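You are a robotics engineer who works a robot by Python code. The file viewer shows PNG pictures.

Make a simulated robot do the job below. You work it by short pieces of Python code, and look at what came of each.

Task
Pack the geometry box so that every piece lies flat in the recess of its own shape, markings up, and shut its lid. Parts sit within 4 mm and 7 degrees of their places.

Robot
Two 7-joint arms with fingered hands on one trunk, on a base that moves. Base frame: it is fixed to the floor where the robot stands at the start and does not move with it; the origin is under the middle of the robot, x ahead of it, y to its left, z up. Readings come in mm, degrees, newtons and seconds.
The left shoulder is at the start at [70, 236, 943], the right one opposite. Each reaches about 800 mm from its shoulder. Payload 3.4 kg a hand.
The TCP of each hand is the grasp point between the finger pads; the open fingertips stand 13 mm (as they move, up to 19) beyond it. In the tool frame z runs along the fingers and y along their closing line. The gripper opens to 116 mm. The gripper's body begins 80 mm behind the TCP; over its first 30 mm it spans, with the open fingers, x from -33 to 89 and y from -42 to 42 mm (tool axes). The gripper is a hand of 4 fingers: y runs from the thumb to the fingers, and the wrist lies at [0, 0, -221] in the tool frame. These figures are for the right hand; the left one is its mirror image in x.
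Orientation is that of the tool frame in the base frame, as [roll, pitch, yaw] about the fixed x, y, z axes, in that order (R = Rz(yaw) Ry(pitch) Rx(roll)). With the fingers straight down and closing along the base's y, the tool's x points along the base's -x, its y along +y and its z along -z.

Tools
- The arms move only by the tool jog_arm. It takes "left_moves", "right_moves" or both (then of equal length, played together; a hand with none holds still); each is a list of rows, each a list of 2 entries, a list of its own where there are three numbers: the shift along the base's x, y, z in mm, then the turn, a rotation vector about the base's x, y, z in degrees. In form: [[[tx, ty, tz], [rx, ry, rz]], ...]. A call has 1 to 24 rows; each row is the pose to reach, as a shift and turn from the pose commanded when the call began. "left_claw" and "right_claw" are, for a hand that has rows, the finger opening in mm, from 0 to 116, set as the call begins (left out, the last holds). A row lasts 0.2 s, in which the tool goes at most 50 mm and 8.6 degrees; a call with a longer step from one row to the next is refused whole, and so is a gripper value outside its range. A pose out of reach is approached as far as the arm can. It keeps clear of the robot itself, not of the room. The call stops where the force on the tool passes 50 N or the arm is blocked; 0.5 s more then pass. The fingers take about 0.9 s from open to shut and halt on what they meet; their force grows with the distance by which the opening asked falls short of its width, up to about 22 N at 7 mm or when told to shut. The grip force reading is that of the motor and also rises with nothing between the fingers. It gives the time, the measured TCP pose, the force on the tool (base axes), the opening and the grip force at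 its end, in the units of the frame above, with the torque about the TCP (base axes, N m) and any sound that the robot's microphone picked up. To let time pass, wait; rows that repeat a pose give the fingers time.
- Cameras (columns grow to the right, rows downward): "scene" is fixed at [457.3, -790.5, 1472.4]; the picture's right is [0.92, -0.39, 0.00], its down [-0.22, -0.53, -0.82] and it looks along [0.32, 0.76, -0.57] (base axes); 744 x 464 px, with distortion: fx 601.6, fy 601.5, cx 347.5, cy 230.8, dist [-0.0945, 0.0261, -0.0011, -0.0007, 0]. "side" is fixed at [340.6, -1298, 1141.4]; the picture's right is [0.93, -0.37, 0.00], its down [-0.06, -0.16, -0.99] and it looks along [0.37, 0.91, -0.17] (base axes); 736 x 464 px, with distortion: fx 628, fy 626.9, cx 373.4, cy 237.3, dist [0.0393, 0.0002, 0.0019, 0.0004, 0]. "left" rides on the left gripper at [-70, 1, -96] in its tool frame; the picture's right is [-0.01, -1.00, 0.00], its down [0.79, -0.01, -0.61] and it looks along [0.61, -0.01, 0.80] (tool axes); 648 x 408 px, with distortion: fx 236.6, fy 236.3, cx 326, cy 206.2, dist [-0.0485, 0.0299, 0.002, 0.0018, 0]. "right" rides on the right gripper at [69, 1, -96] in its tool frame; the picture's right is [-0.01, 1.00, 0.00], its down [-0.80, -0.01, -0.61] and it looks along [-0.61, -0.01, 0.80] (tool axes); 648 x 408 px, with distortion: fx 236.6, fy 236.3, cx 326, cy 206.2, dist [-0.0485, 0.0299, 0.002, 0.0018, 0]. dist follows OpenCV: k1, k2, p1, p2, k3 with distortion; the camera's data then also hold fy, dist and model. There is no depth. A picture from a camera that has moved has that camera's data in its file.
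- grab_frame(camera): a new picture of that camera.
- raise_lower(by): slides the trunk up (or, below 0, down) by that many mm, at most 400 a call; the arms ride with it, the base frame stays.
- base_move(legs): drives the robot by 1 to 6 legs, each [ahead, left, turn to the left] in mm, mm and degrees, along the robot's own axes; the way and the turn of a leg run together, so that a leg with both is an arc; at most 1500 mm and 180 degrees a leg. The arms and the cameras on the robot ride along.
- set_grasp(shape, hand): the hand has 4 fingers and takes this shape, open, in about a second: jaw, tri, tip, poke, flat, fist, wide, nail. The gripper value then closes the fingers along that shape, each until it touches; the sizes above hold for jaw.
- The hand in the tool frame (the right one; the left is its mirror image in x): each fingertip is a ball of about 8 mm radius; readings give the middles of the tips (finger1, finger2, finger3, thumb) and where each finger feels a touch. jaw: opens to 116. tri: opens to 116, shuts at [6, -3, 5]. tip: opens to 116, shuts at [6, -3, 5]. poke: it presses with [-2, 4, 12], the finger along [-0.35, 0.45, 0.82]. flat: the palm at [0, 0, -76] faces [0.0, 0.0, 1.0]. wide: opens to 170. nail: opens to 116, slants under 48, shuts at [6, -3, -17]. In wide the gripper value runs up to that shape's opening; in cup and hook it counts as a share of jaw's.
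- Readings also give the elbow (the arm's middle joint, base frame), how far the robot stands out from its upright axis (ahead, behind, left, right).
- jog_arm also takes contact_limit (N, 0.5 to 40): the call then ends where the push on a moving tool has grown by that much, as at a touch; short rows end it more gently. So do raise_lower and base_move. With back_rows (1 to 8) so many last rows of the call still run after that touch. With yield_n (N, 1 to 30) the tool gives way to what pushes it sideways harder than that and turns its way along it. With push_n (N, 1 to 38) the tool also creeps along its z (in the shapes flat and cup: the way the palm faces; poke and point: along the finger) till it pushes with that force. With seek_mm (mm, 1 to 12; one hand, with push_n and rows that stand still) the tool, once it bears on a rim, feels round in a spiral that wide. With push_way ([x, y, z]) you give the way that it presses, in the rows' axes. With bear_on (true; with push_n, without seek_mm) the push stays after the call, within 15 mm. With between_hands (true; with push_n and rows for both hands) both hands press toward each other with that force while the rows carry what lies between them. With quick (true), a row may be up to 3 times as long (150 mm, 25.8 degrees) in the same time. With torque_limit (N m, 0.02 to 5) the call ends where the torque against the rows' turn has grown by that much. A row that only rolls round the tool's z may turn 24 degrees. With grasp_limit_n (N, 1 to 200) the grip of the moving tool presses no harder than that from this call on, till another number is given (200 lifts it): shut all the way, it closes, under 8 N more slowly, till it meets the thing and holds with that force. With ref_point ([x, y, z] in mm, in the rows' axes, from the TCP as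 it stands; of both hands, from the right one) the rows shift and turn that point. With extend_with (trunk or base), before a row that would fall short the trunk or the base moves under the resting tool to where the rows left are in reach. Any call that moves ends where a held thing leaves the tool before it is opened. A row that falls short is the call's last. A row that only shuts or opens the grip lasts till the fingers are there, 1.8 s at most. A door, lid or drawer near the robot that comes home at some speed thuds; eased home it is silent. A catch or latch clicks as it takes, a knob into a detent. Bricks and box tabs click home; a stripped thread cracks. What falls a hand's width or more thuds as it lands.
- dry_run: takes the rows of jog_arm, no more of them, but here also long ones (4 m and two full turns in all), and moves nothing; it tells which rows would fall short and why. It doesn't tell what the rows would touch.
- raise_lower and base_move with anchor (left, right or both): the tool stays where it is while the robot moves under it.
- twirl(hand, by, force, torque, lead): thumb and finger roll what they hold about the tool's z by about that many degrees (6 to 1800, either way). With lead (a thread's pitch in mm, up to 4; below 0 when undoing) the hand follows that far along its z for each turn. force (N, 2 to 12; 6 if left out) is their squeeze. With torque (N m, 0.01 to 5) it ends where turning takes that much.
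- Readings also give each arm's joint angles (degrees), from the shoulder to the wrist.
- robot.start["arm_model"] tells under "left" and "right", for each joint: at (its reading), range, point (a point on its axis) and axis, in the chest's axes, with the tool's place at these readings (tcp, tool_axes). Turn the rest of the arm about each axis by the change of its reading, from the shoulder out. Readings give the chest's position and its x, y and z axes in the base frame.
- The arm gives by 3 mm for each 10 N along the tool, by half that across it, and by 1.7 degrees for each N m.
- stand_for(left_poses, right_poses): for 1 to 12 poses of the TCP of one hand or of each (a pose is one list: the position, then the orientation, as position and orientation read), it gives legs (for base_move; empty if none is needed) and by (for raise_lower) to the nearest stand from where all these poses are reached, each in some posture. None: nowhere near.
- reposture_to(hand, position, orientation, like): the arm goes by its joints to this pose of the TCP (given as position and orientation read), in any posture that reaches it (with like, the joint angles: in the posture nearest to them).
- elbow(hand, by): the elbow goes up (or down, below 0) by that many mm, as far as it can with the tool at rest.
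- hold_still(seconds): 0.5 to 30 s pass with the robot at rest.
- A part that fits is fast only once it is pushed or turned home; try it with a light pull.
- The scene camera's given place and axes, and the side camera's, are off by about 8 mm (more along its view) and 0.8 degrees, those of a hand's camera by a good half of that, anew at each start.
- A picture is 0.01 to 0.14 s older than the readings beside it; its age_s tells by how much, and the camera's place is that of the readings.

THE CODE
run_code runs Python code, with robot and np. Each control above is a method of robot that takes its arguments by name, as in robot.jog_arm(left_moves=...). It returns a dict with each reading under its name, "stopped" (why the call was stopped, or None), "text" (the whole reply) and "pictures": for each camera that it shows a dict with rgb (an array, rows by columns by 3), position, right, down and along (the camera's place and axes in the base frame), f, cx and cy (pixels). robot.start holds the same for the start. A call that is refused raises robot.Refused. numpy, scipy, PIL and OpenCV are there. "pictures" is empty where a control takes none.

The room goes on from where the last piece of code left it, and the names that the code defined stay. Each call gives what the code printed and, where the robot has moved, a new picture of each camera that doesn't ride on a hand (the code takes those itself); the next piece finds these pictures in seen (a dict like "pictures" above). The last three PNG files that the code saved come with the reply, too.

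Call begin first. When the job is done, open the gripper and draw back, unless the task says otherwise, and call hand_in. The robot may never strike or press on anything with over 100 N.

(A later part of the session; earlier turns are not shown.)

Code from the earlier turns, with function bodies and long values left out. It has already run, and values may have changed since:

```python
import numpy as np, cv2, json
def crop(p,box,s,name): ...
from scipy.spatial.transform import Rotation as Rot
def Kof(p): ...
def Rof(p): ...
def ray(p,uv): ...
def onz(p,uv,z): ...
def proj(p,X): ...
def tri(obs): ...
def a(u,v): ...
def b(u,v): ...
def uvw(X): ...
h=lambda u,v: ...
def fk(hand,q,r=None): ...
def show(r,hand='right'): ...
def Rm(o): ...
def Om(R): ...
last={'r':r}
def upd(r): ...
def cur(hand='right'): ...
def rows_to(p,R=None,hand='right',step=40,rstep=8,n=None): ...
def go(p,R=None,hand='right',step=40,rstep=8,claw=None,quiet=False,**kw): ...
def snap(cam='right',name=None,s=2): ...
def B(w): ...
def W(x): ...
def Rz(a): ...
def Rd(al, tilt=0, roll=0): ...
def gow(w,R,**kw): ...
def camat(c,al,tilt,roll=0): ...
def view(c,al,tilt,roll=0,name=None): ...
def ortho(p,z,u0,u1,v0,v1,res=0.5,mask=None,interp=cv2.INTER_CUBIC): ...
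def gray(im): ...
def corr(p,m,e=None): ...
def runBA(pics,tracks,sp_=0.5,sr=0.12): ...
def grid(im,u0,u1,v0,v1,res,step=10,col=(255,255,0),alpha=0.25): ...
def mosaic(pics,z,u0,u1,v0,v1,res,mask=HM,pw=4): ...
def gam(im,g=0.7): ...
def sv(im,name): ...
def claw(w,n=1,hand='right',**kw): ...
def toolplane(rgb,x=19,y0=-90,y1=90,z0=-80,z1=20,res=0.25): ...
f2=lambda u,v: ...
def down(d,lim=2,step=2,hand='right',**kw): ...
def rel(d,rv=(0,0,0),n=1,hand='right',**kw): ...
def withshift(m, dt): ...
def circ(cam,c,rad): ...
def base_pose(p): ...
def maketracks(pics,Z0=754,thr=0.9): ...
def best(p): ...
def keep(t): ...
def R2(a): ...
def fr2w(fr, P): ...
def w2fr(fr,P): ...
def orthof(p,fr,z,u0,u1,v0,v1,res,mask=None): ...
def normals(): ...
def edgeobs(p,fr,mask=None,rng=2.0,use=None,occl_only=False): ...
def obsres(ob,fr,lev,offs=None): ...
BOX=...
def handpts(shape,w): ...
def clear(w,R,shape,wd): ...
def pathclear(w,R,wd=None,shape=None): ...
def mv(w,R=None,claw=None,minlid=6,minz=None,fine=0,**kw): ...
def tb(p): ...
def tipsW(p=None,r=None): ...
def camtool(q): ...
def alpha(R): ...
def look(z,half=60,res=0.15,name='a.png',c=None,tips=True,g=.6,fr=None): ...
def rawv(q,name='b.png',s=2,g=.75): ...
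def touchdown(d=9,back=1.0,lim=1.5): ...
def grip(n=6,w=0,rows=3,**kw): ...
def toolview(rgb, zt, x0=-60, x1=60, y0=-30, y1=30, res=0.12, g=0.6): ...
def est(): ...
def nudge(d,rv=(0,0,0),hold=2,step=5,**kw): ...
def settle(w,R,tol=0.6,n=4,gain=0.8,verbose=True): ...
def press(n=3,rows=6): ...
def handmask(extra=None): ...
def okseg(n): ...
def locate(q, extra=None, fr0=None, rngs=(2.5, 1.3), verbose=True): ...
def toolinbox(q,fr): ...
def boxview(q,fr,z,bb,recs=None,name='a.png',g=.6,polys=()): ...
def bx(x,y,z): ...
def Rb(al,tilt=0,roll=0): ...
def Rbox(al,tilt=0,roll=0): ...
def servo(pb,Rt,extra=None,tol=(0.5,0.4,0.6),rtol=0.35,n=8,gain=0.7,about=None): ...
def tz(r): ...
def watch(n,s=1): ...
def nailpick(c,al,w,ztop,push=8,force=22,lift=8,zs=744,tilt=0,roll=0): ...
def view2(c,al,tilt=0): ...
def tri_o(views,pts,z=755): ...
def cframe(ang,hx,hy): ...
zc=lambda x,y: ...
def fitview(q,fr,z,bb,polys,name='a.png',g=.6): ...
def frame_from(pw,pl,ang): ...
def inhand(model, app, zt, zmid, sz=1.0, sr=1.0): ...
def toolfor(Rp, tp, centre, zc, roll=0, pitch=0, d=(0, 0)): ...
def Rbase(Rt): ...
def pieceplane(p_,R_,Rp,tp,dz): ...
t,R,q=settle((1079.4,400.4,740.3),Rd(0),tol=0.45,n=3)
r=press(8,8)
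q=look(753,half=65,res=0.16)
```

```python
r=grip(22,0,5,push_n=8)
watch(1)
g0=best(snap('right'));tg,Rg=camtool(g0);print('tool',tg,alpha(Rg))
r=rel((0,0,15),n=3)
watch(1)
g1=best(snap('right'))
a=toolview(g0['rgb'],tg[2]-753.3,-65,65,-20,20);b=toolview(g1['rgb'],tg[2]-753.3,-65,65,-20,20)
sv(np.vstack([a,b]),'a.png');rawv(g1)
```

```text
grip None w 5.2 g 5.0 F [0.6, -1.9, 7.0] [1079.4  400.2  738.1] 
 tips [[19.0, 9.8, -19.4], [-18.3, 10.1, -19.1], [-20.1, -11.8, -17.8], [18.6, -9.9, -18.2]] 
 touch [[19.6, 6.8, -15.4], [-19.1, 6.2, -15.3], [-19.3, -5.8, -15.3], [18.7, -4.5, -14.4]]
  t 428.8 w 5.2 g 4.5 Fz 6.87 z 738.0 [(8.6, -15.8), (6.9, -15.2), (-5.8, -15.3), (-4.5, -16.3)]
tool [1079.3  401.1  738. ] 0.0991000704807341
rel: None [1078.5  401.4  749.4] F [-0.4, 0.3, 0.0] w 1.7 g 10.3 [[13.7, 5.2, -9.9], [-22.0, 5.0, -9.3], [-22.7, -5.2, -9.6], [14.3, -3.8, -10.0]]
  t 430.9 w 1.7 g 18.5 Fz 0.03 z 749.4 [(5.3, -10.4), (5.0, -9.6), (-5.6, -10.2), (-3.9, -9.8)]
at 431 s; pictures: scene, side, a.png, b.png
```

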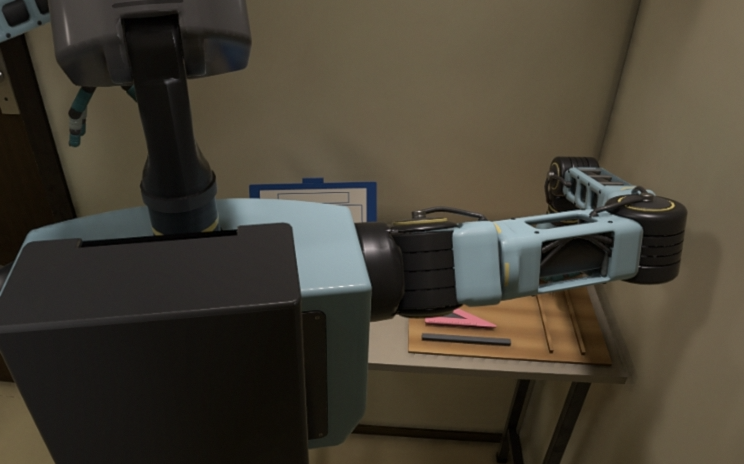

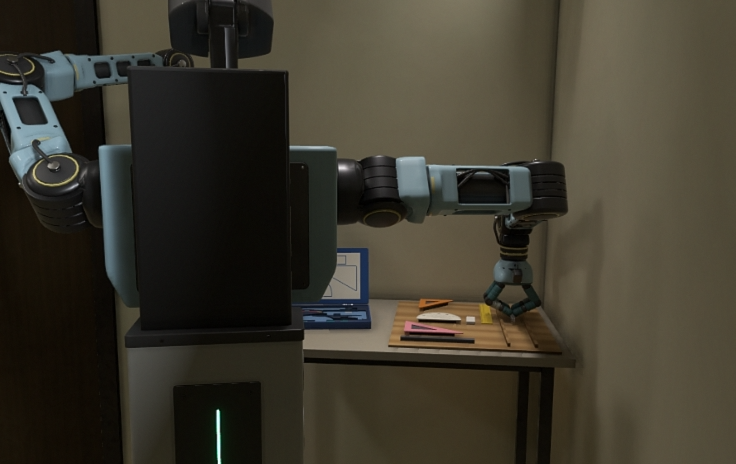

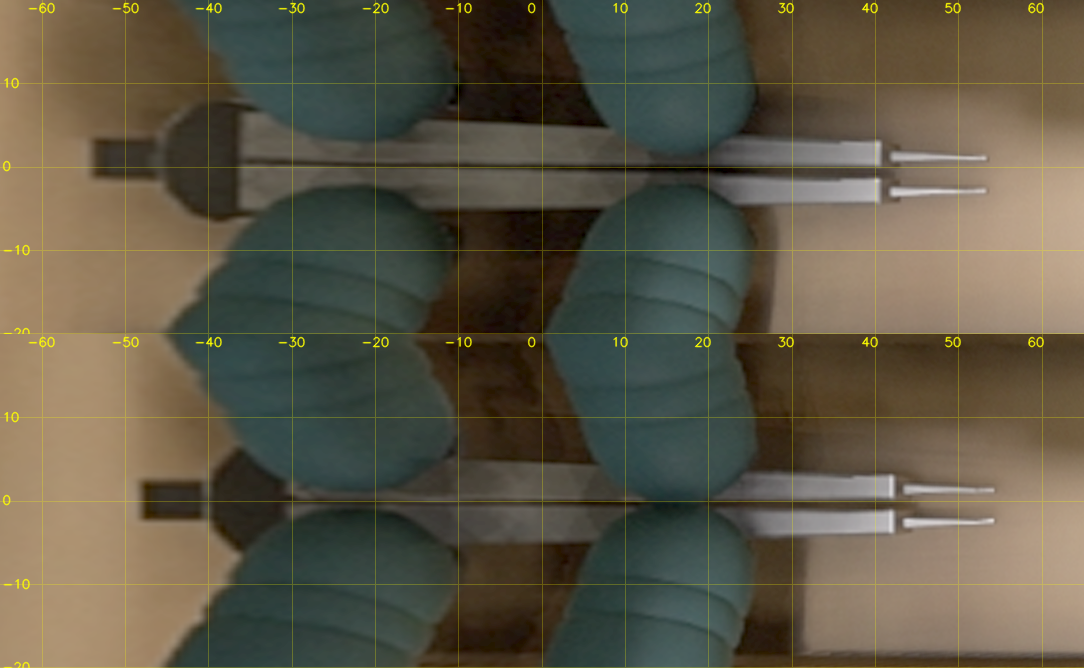

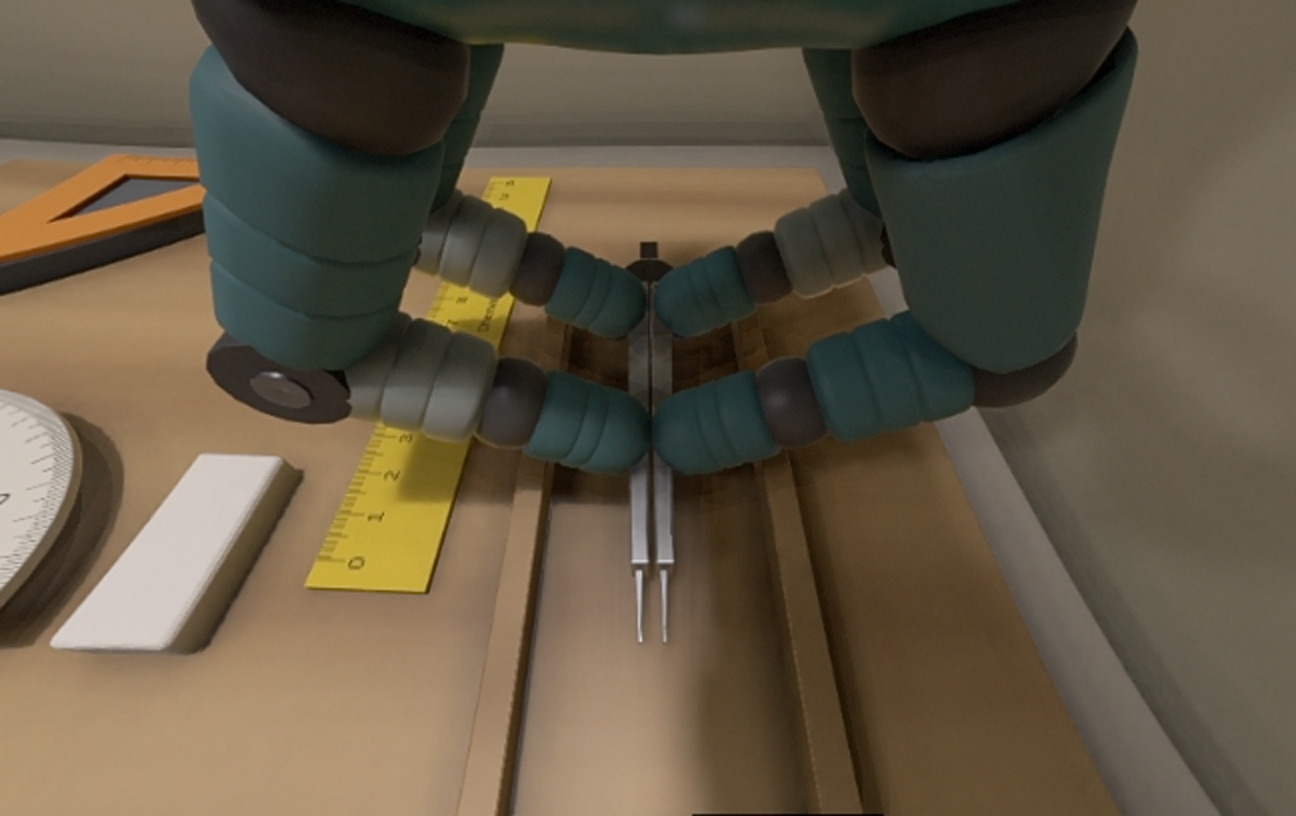

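```python
r=rel((0,0,6),n=1)
print(last['r']['right_gripper_width'])
r=mv((1061,385,755.5),Rd(-80),step=10,rstep=8)
g2=best(snap('right'));t,R=camtool(g2);print(t,alpha(R),last['r']['right_gripper_width'],tz(last['r']),last['r']['time'])
b=toolview(g2['rgb'],-15.3,-65,65,-20,20)
if last['r']['right_gripper_width']>0.8:
    r=nudge((1061-t[0],385-t[1],749.8-t[2]),hold=1,step=3)
    g3=best(snap('right'));print(camtool(g3)[0],last['r']['right_gripper_width'],tz(last['r']),last['r']['right_ft_force'],last['r']['time'])
    c=toolview(g3['rgb'],-15.3,-65,65,-20,20)
    sv(np.vstack([b,c]),'a.png');rawv(g3)
else: sv(b,'a.png');rawv(g2)
```

```text
rel: None [1080.9  400.3  757.1] F [1.1, -0.5, -0.2] w 1.5 g 21.9 [[13.3, 5.0, -10.6], [-23.4, 4.7, -9.7], [-23.2, -4.1, -9.8], [14.5, -3.7, -10.3]]
1.5
at [1060.2  385.   755. ] err [-0.8  0.  -0.5] rot [ 0.  0. -0.] clr [232.  18. 766.] elb u 999 q7 157 F [0.6, 0.3, -0.1] w 1.7
[1060.3  384.7  755.1] -79.91842185164649 1.7 [(4.6, -9.6), (3.9, -9.9), (-4.8, -9.8), (-4.5, -11.1)] 436.2
[1059.5  386.6  749.4] 1.8 [(4.6, -10.1), (5.3, -10.1), (-5.1, -10.8), (-3.8, -10.6)] [-1.6, -0.5, 1.8] 437.2
at 437 s; pictures: scene, side, a.png, b.png
```

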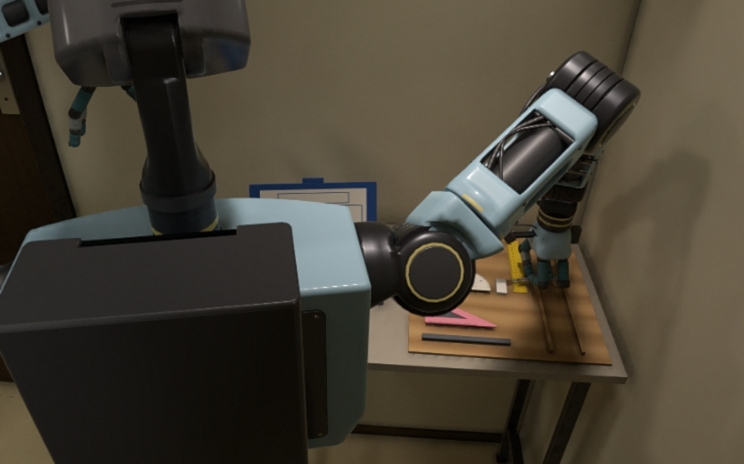

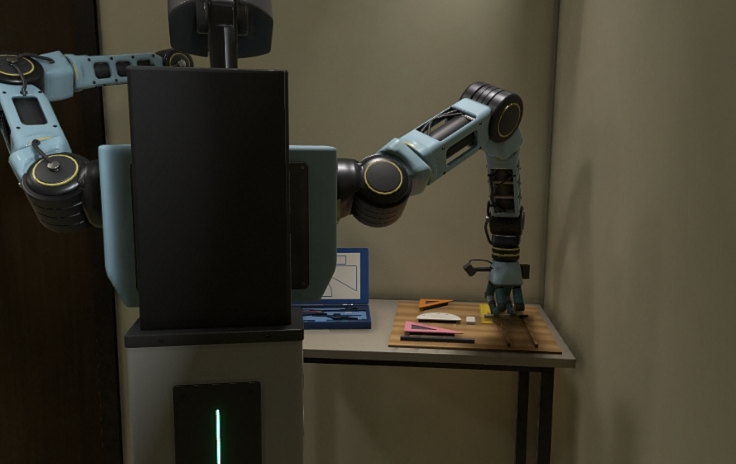

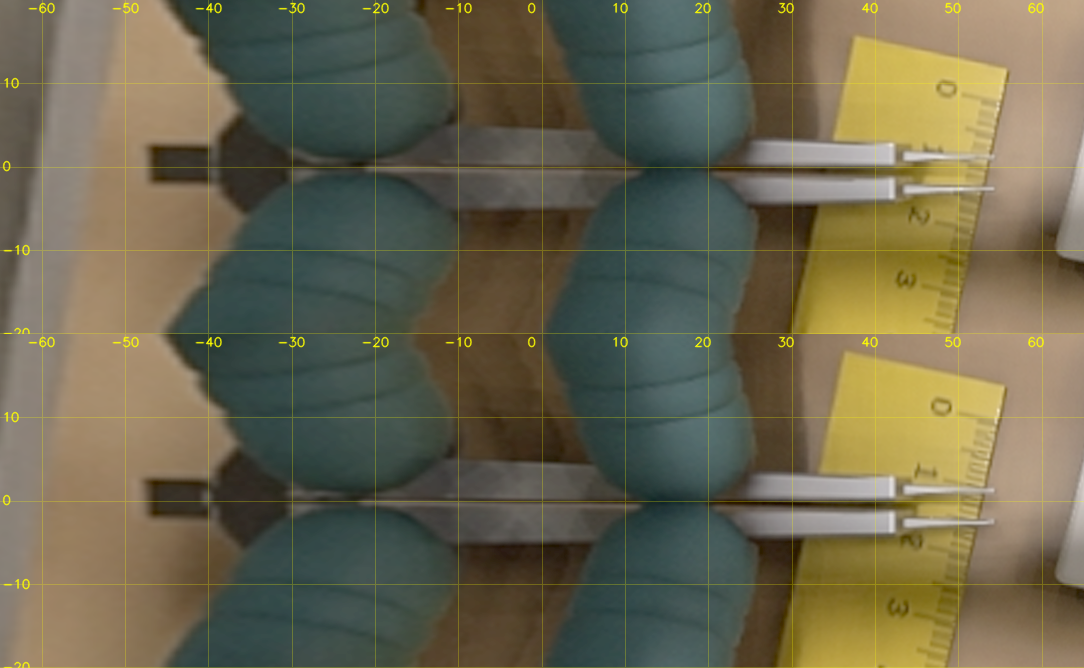

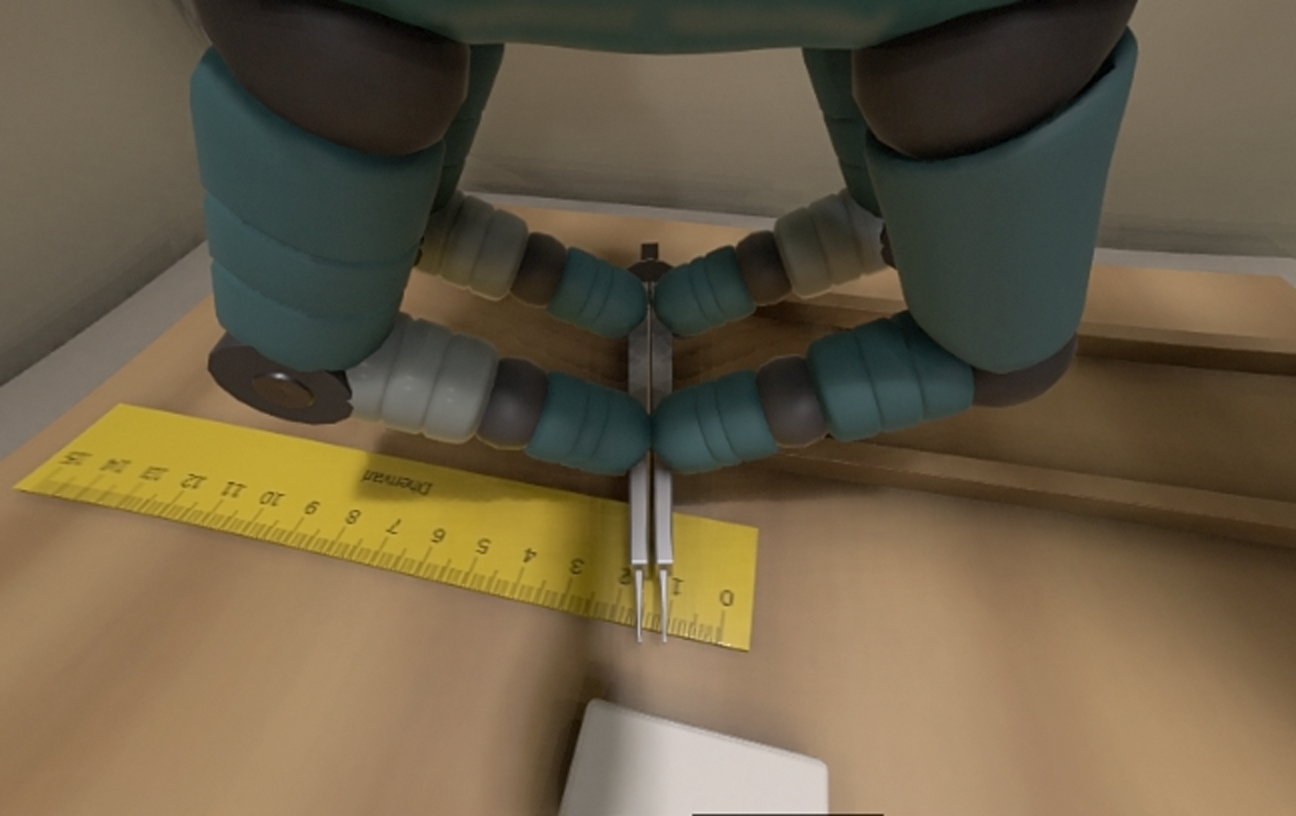

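```python
r=nudge((2.3,0,0.2),hold=1)
print(W(cur()[0]),r['right_ft_force'],r['right_gripper_width'])
r=claw(16,4,grasp_limit_n=5)
print(r['right_gripper_width'],r.get('right_touch'))
r=rel((0,0,25),n=3)
q=look(760,half=70,res=0.18); rawv(q)
```

```text
[1062.8  388.8  751.1] [-0.1, 0.0, 0.1] 1.8
15.8 None
rel: None [1062.5  387.7  774.7] F [0.4, 0.5, -0.8] w 15.8 g 0.1 
tool by camera [1062.3  387.8  775.1] alpha -79.77
at 441 s; pictures: scene, side, a.png, b.png
```

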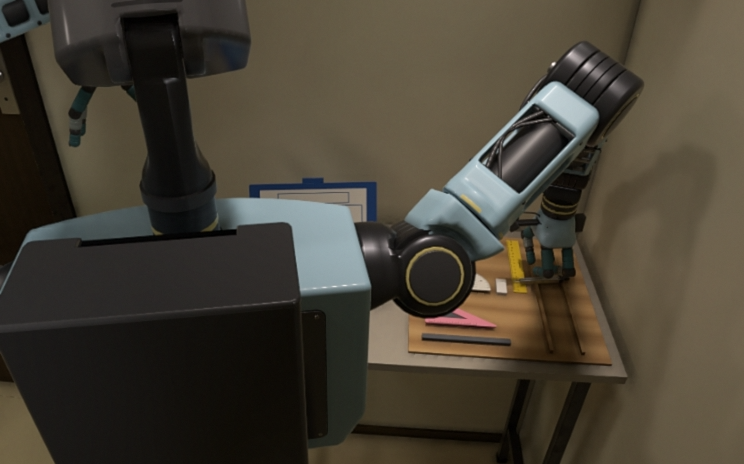

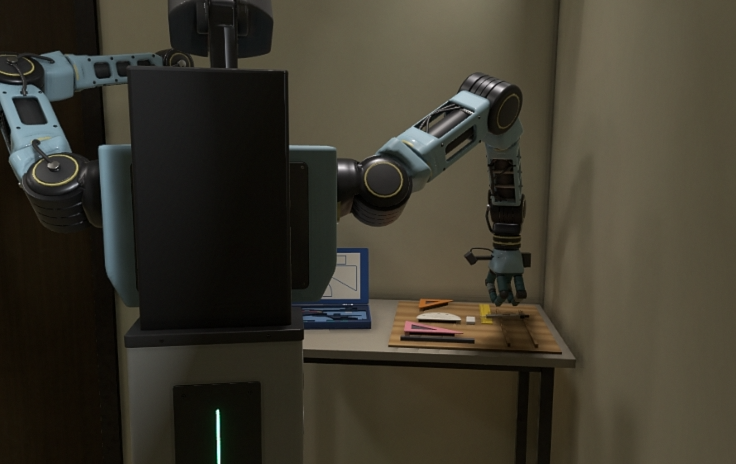

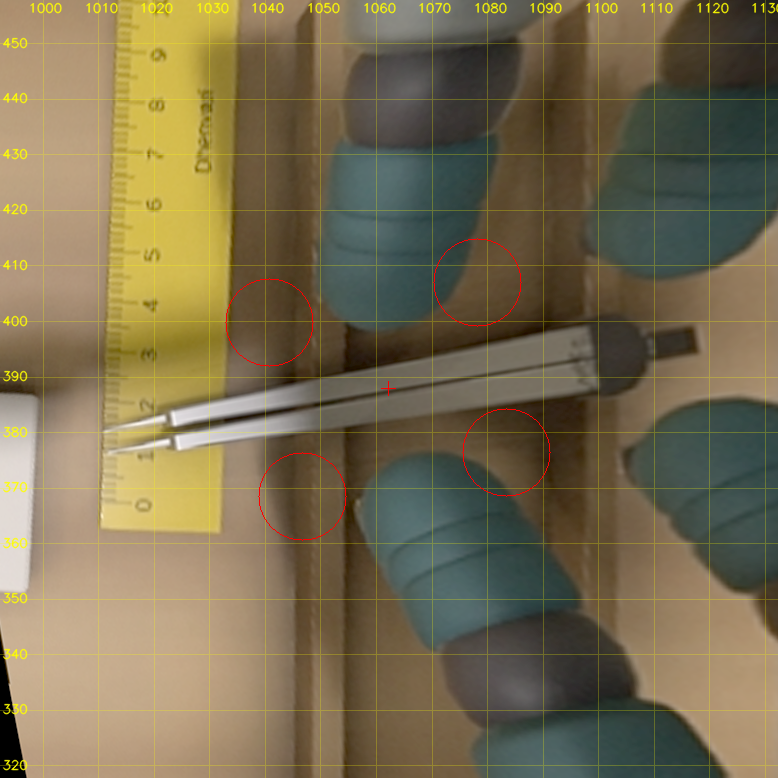

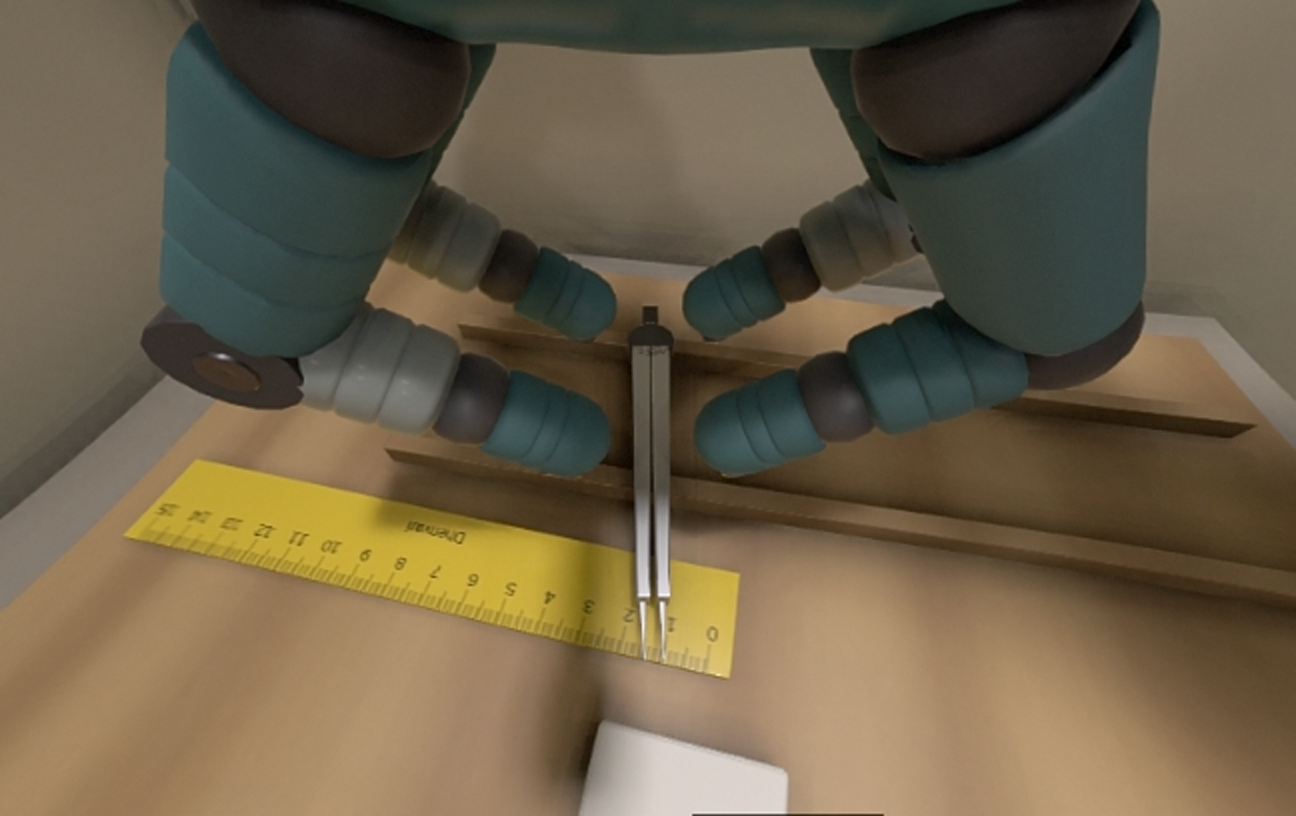

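```python
r=rel((-4,-1,25),n=2)
r=upd(robot.set_grasp(shape='jaw',hand='right'))
r=claw(18,5)
r=mv((1058.3,386.3,780),Rd(-80),step=10)
t,R,q=settle((1058.3,386.3,772),Rd(-80),tol=0.6,n=3)
q=look(760,half=70,res=0.18); rawv(q)
```

```text
rel: None [1058.5  386.6  799.6] F [-0.8, 1.5, -0.5] w 15.8 g 0.1 
at [1057.   384.2  778.8] err [-1.3 -2.1 -1.2] rot [-0.1 -0.   0.1] clr [234.  36. 767.] elb u 991 q7 157 F [0.1, 0.7, -0.4] w 17.6
  settle [1057.3  385.6  779.1] e [ 1.   0.7 -7.1] er [ 0.  -0.  -0.2]
  settle [1058.8  385.6  773.8] e [-0.5  0.7 -1.8] er [ 0.1 -0.1  0.3]
  settle [1057.5  385.2  771.8] e [0.8 1.1 0.2] er [ 0.1 -0.   0.4]
  settle [1058.9  386.3  771.7] e [-0.6  0.   0.3] er [-0.3 -0.1 -0.2]
tool by camera [1058.9  386.3  771.7] alpha -79.81
at 448 s; pictures: scene, side, a.png, b.png
```

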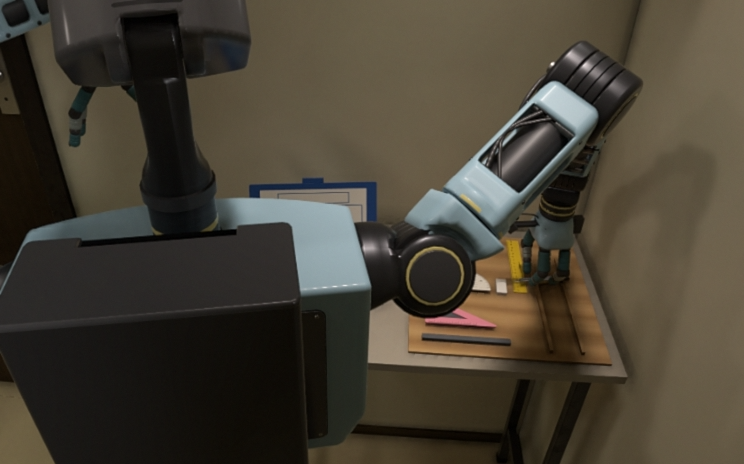

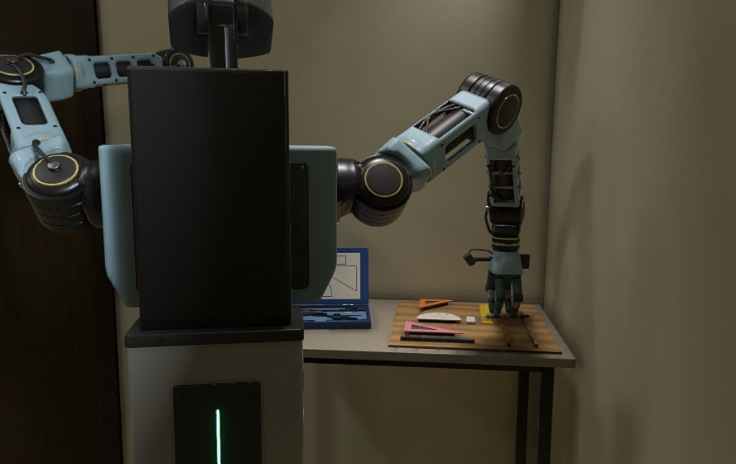

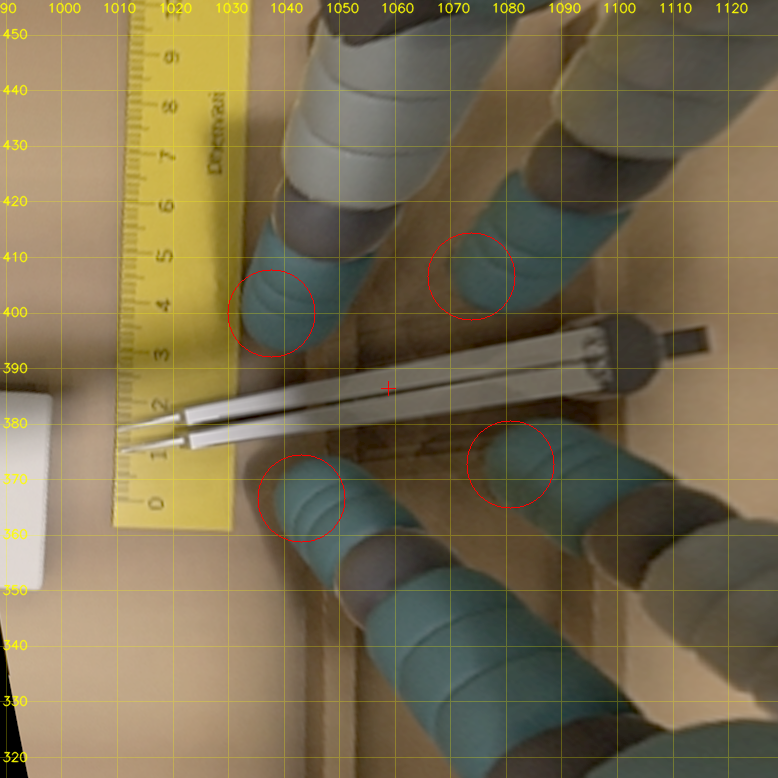

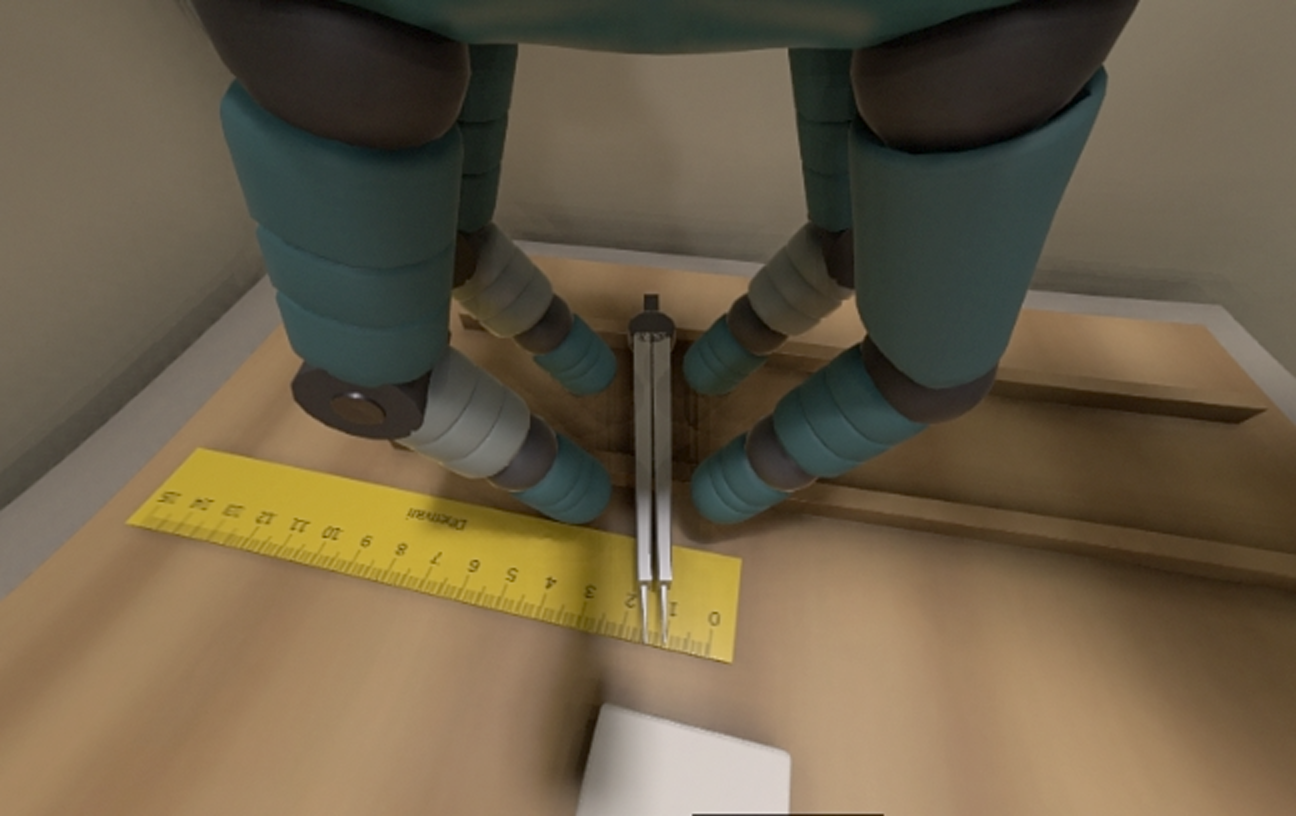

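```python
r=nudge((-1.5,-0.5,0))
r=down(cur()[0][2]-762.7,2,1)
t,R,q=est();print(t,alpha(R),last['r'].get('right_touch'))
if abs(t[2]-762.7)>0.6 and not r['stopped']:
    r=nudge((0,0,(762.7-t[2])*.8));t,R,q=est();print(t,alpha(R),last['r'].get('right_touch'))
r=grip(5,0,4)
watch(1)
g0=best(snap('right'));tg,Rg=camtool(g0);print('tool',tg,alpha(Rg))
r=rel((0,0,8),n=2)
watch(2)
g1=best(snap('right'))
a=toolview(g0['rgb'],tg[2]-760.2,-70,60,-20,20);b=toolview(g1['rgb'],tg[2]-760.2,-70,60,-20,20)
sv(np.vstack([a,b]),'a.png');rawv(g1)
```

```text
down: None [1058.   386.   762.4] F [0.3, 0.4, 0.9] T [0.02, 0.01, -0.01] w 17.6
[1057.9  386.2  761.8] -79.82330008579311 None
[1057.   387.5  762.6] -79.84068150874717 None
grip None w 4.0 g 4.9 F [-0.1, 1.2, -0.2] [1056.7  386.2  763.3] 
 tips [[18.9, 12.1, 3.5], [-18.5, 10.7, 4.6], [-18.5, -10.5, 4.7], [18.7, -8.2, 6.1]] 
 touch [[18.7, 5.4, 4.6], [-19.0, 5.1, 4.8], [-19.4, -5.4, 5.1], [18.5, -2.6, 4.6]]
  t 454.3 w 4.0 g 5.6 Fz 0.0 z 763.3 [(5.4, 4.1), (5.2, 4.2), (-5.1, 4.7), (-2.9, 5.4)]
tool [1056.9  387.3  762.4] -79.83557226738924
rel: None [1056.5  386.3  768.7] F [0.3, 0.4, 0.1] w 4.0 g 5.1 [[18.3, 6.1, 4.6], [-19.0, 5.5, 5.4], [-19.5, -5.2, 5.7], [17.7, -3.2, 5.0]]
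  t 456.1 w 4.0 g 5.2 Fz -0.09 z 768.8 [(6.3, 4.0), (4.8, 4.4), (-5.1, 5.2), (-3.5, 5.1)]
  t 457.1 w 4.0 g 4.9 Fz -0.12 z 768.8 [(6.6, 3.8), (4.6, 4.2), (-5.0, 4.7), (-2.4, 4.7)]
at 457 s; pictures: scene, side, a.png, b.png
```

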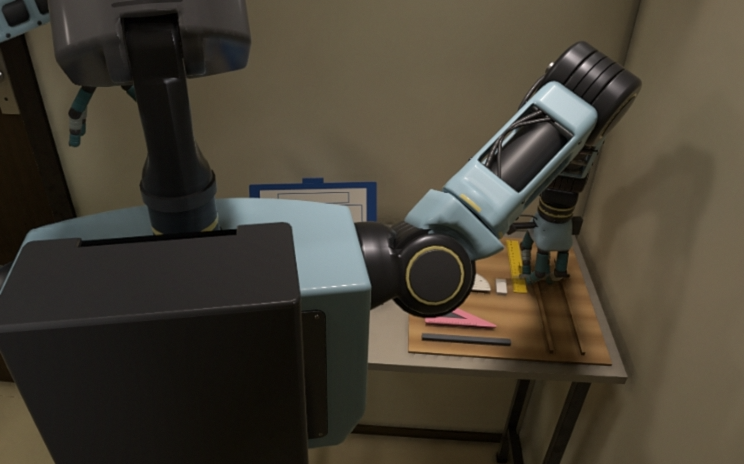

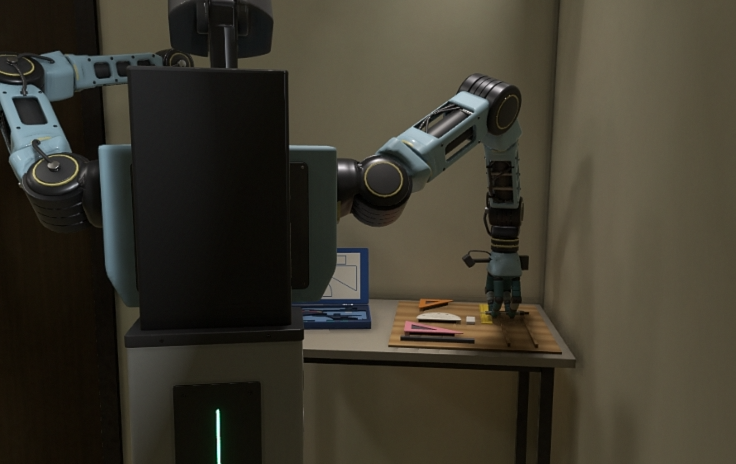

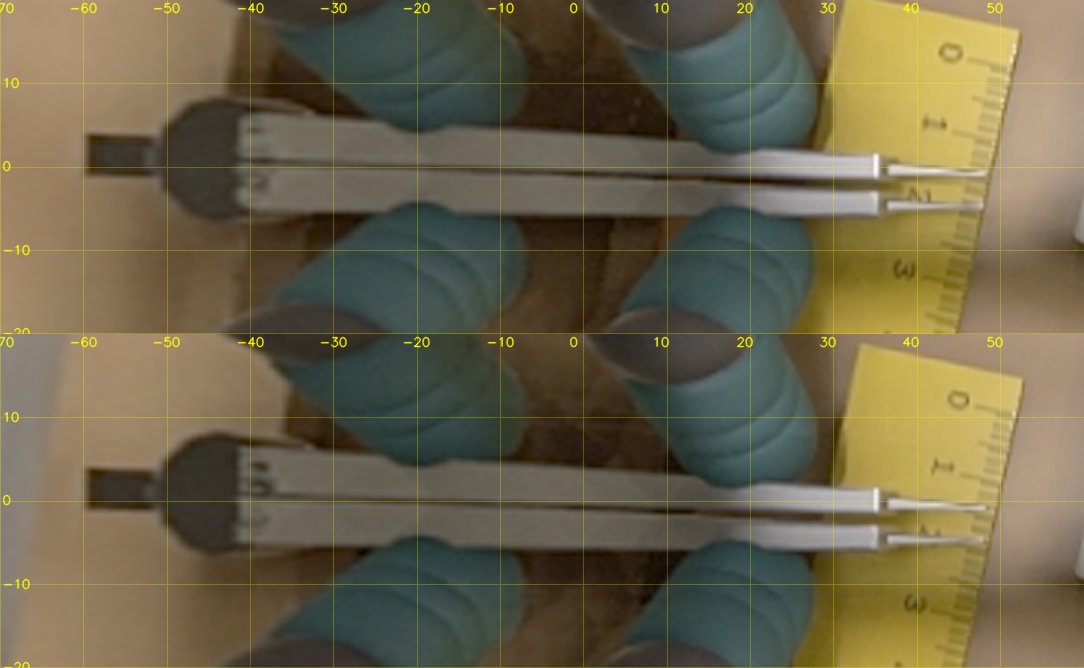

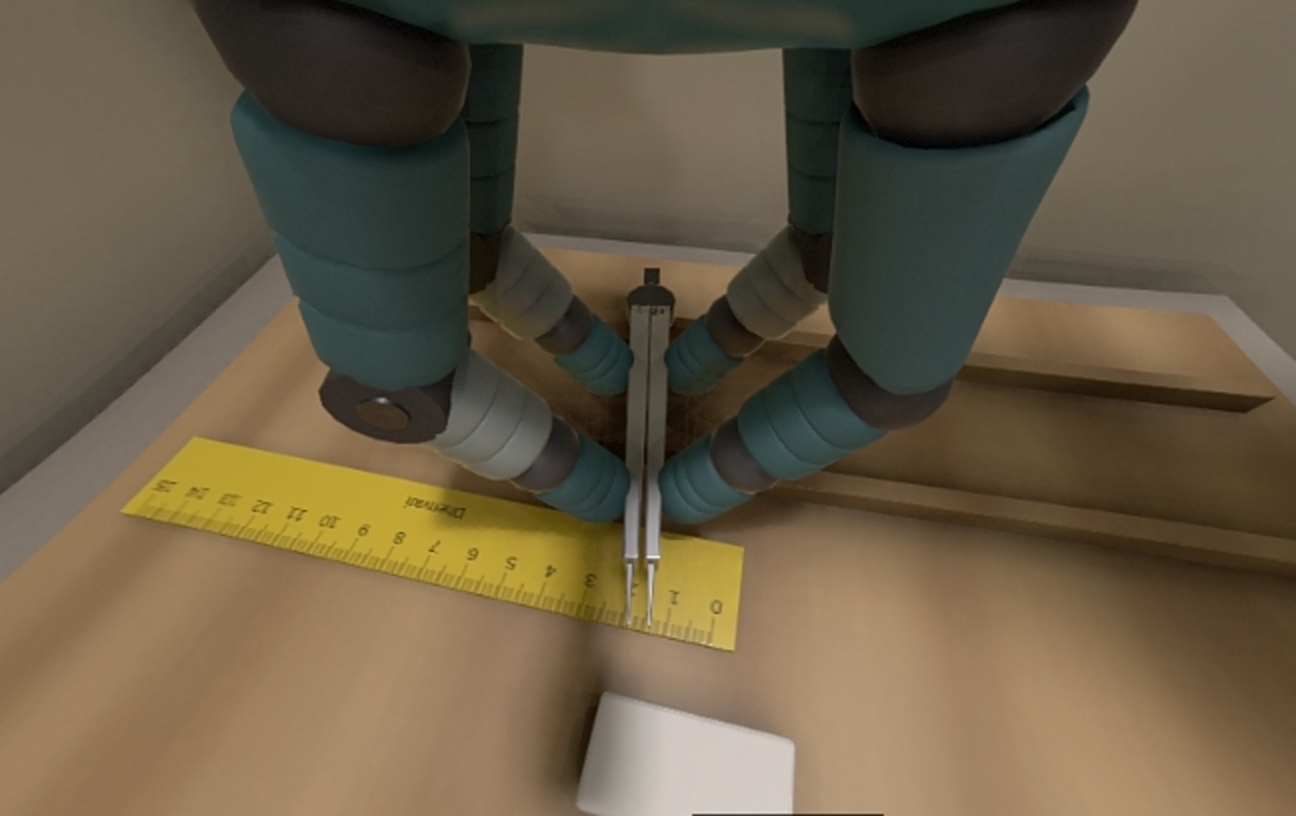

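```python
r=mv((1045,380,805),Rd(-80),step=12)
r=mv((960,350,812),Rd(0),step=20,rstep=7)
r=mv((800,335,812),Rb(90),step=20,rstep=7)
print(tz(r))
w=fr2w(BOX,np.array([50.5,-6,785.]));print(w)
r=mv((w[0],w[1],800),Rb(90),step=15)
r=mv(w,Rb(90),step=8)
watch(1)
t,R,q=est()
sv(toolview(q['rgb'],2.2,-70,60,-20,20),'a.png');rawv(q)
```

```text
at [1047.1  379.1  806.6] err [ 2.1 -0.9  1.6] rot [-0.  -0.4  0.2] clr [230.  38. 756.] elb u 981 q7 157 F [0.2, -0.2, -0.5] w 4.0
at [958.7 350.6 812.6] err [-1.3  0.6  0.6] rot [-0.1  0.1 -0.1] clr [185.  48. 793.] elb u 1007 q7 108 F [0.1, 0.3, 0.1] w 4.1
at [798.9 332.9 812.7] err [-1.1 -2.1  0.7] rot [-0.   0.2  0.1] clr [ 93. 136. 799.] elb u 995 q7 48 F [0.2, -0.3, -0.8] w 5.0
[(5.9, 4.4), (4.7, 4.2), (-5.2, 5.3), (-2.8, 4.1)]
[698.6 358.9 785. ]
at [700.2 360.8 798.7] err [ 1.5  1.9 -1.3] rot [-0.1 -0.   0. ] clr [ 53. 138. 787.] elb u 935 q7 60 F [-1.0, -0.1, -0.7] w 5.0
at [697.1 357.4 786.6] err [-1.5 -1.5  1.6] rot [ 0.3 -0.1  0. ] clr [ 47. 136. 772.] elb u 927 q7 62 F [0.0, 0.1, 0.5] w 5.0
  t 469.6 w 5.0 g 5.2 Fz -0.2 z 786.7 [(5.0, 3.6), (5.0, 4.0), (-5.1, 5.4), (-2.8, 4.6)]
at 470 s; pictures: scene, side, a.png, b.png
```

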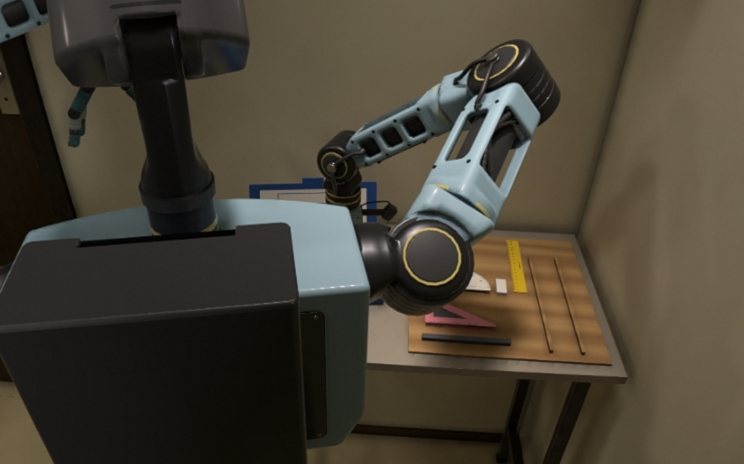

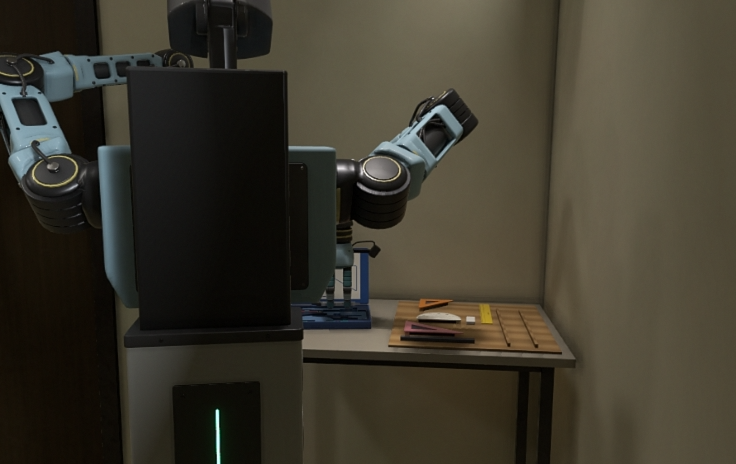

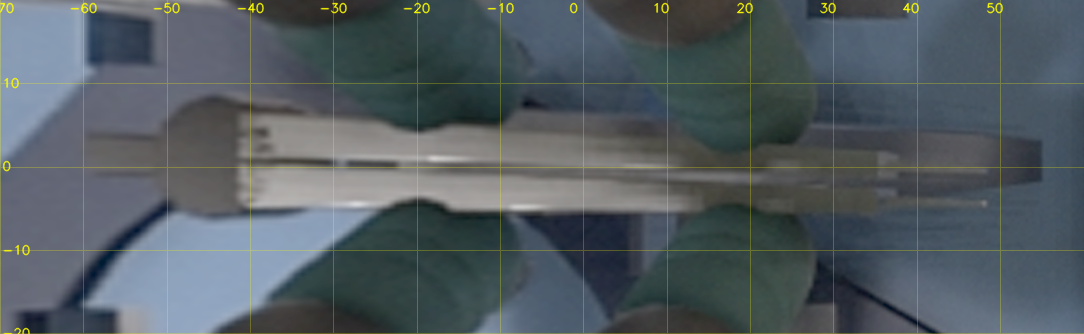

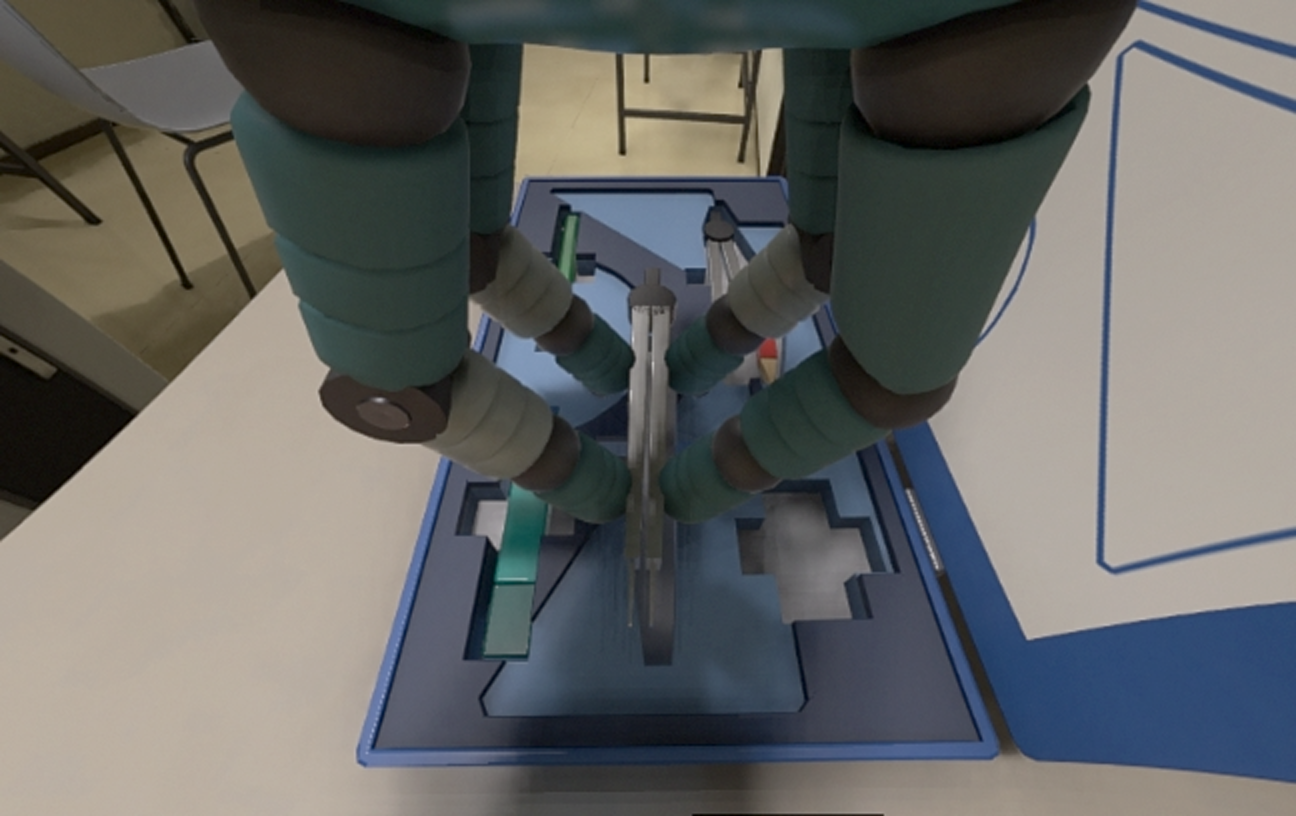

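```python
model=[(-8.1,-4,2.4),(99.4,-4,0.3),(8.1,-4,3.2),(86.7,-4,3.0)]
app=[(-59.7,1.5),(48.2,-2.55),(-43.5,0.95),(35.3,-2.0)]
Rp,tp=inhand(model,app,2.2,5.3,sz=0.7,sr=0.7)
EX=[(x,y,z) for x in(-62,50) for y in(-10,10) for z in(1,9)]
pb,Rt=toolfor(Rp,tp,(45.65,-4.0),772);print(pb,Rot.from_matrix(Rt@Rbox(90).T).as_rotvec(degrees=True))
q,fr,p_,R_=servo(pb,Rt,EX,n=5)
a=boxview(q,fr,754.1,(-20,115,-35,30,0.13),['divider'],name=None)
b=boxview(q,fr,pieceplane(p_,R_,Rp,tp,3),(-20,115,-35,30,0.13),['divider'],name=None)
sv(np.vstack([a,b]),'a.png')
```

```text
piece in tool [-51.54, 5.23, -5.08, -0.02, 0.41, -2.17] res px [-0.1, -0.5, -0.1, -0.4, 0.0, 0.4, 0.1, 0.4]
[ 51.7  -3.3 777.4] [ 0.  -0.4  2.2]
  box seen at [647.37, 357.8, 7.99] n 27 inl 25 e [-0.3, -0.01, 0.0] sd [0.22, 0.27, 0.11]
  servo [ 50.   -5.6 786. ] e [1.69, 2.35, -8.59] er [-0.25, -0.32, 2.02] F [-0.3, -0.6, -0.4]
  servo [ 52.1  -2.9 776.9] e [-0.42, -0.38, 0.56] er [0.07, -0.05, 0.53] F [0.5, 1.1, -0.6]
  servo [ 52.   -3.9 777.2] e [-0.33, 0.58, 0.24] er [0.02, -0.01, 0.1] F [-0.6, -0.6, -0.1]
  servo [ 52.   -3.7 777.5] e [-0.36, 0.44, -0.02] er [0.04, -0.01, 0.24] F [0.0, 0.4, -0.6]
  servo [ 51.   -2.6 777.1] e [0.62, -0.72, 0.34] er [0.05, -0.02, 0.23] F [-0.6, -0.2, 0.8]
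  servo [ 52.   -2.9 777.3] e [-0.37, -0.4, 0.1] er [0.05, -0.02, -0.26] F [-0.2, -0.9, -1.2]
at 474 s; pictures: scene, side, a.png
```

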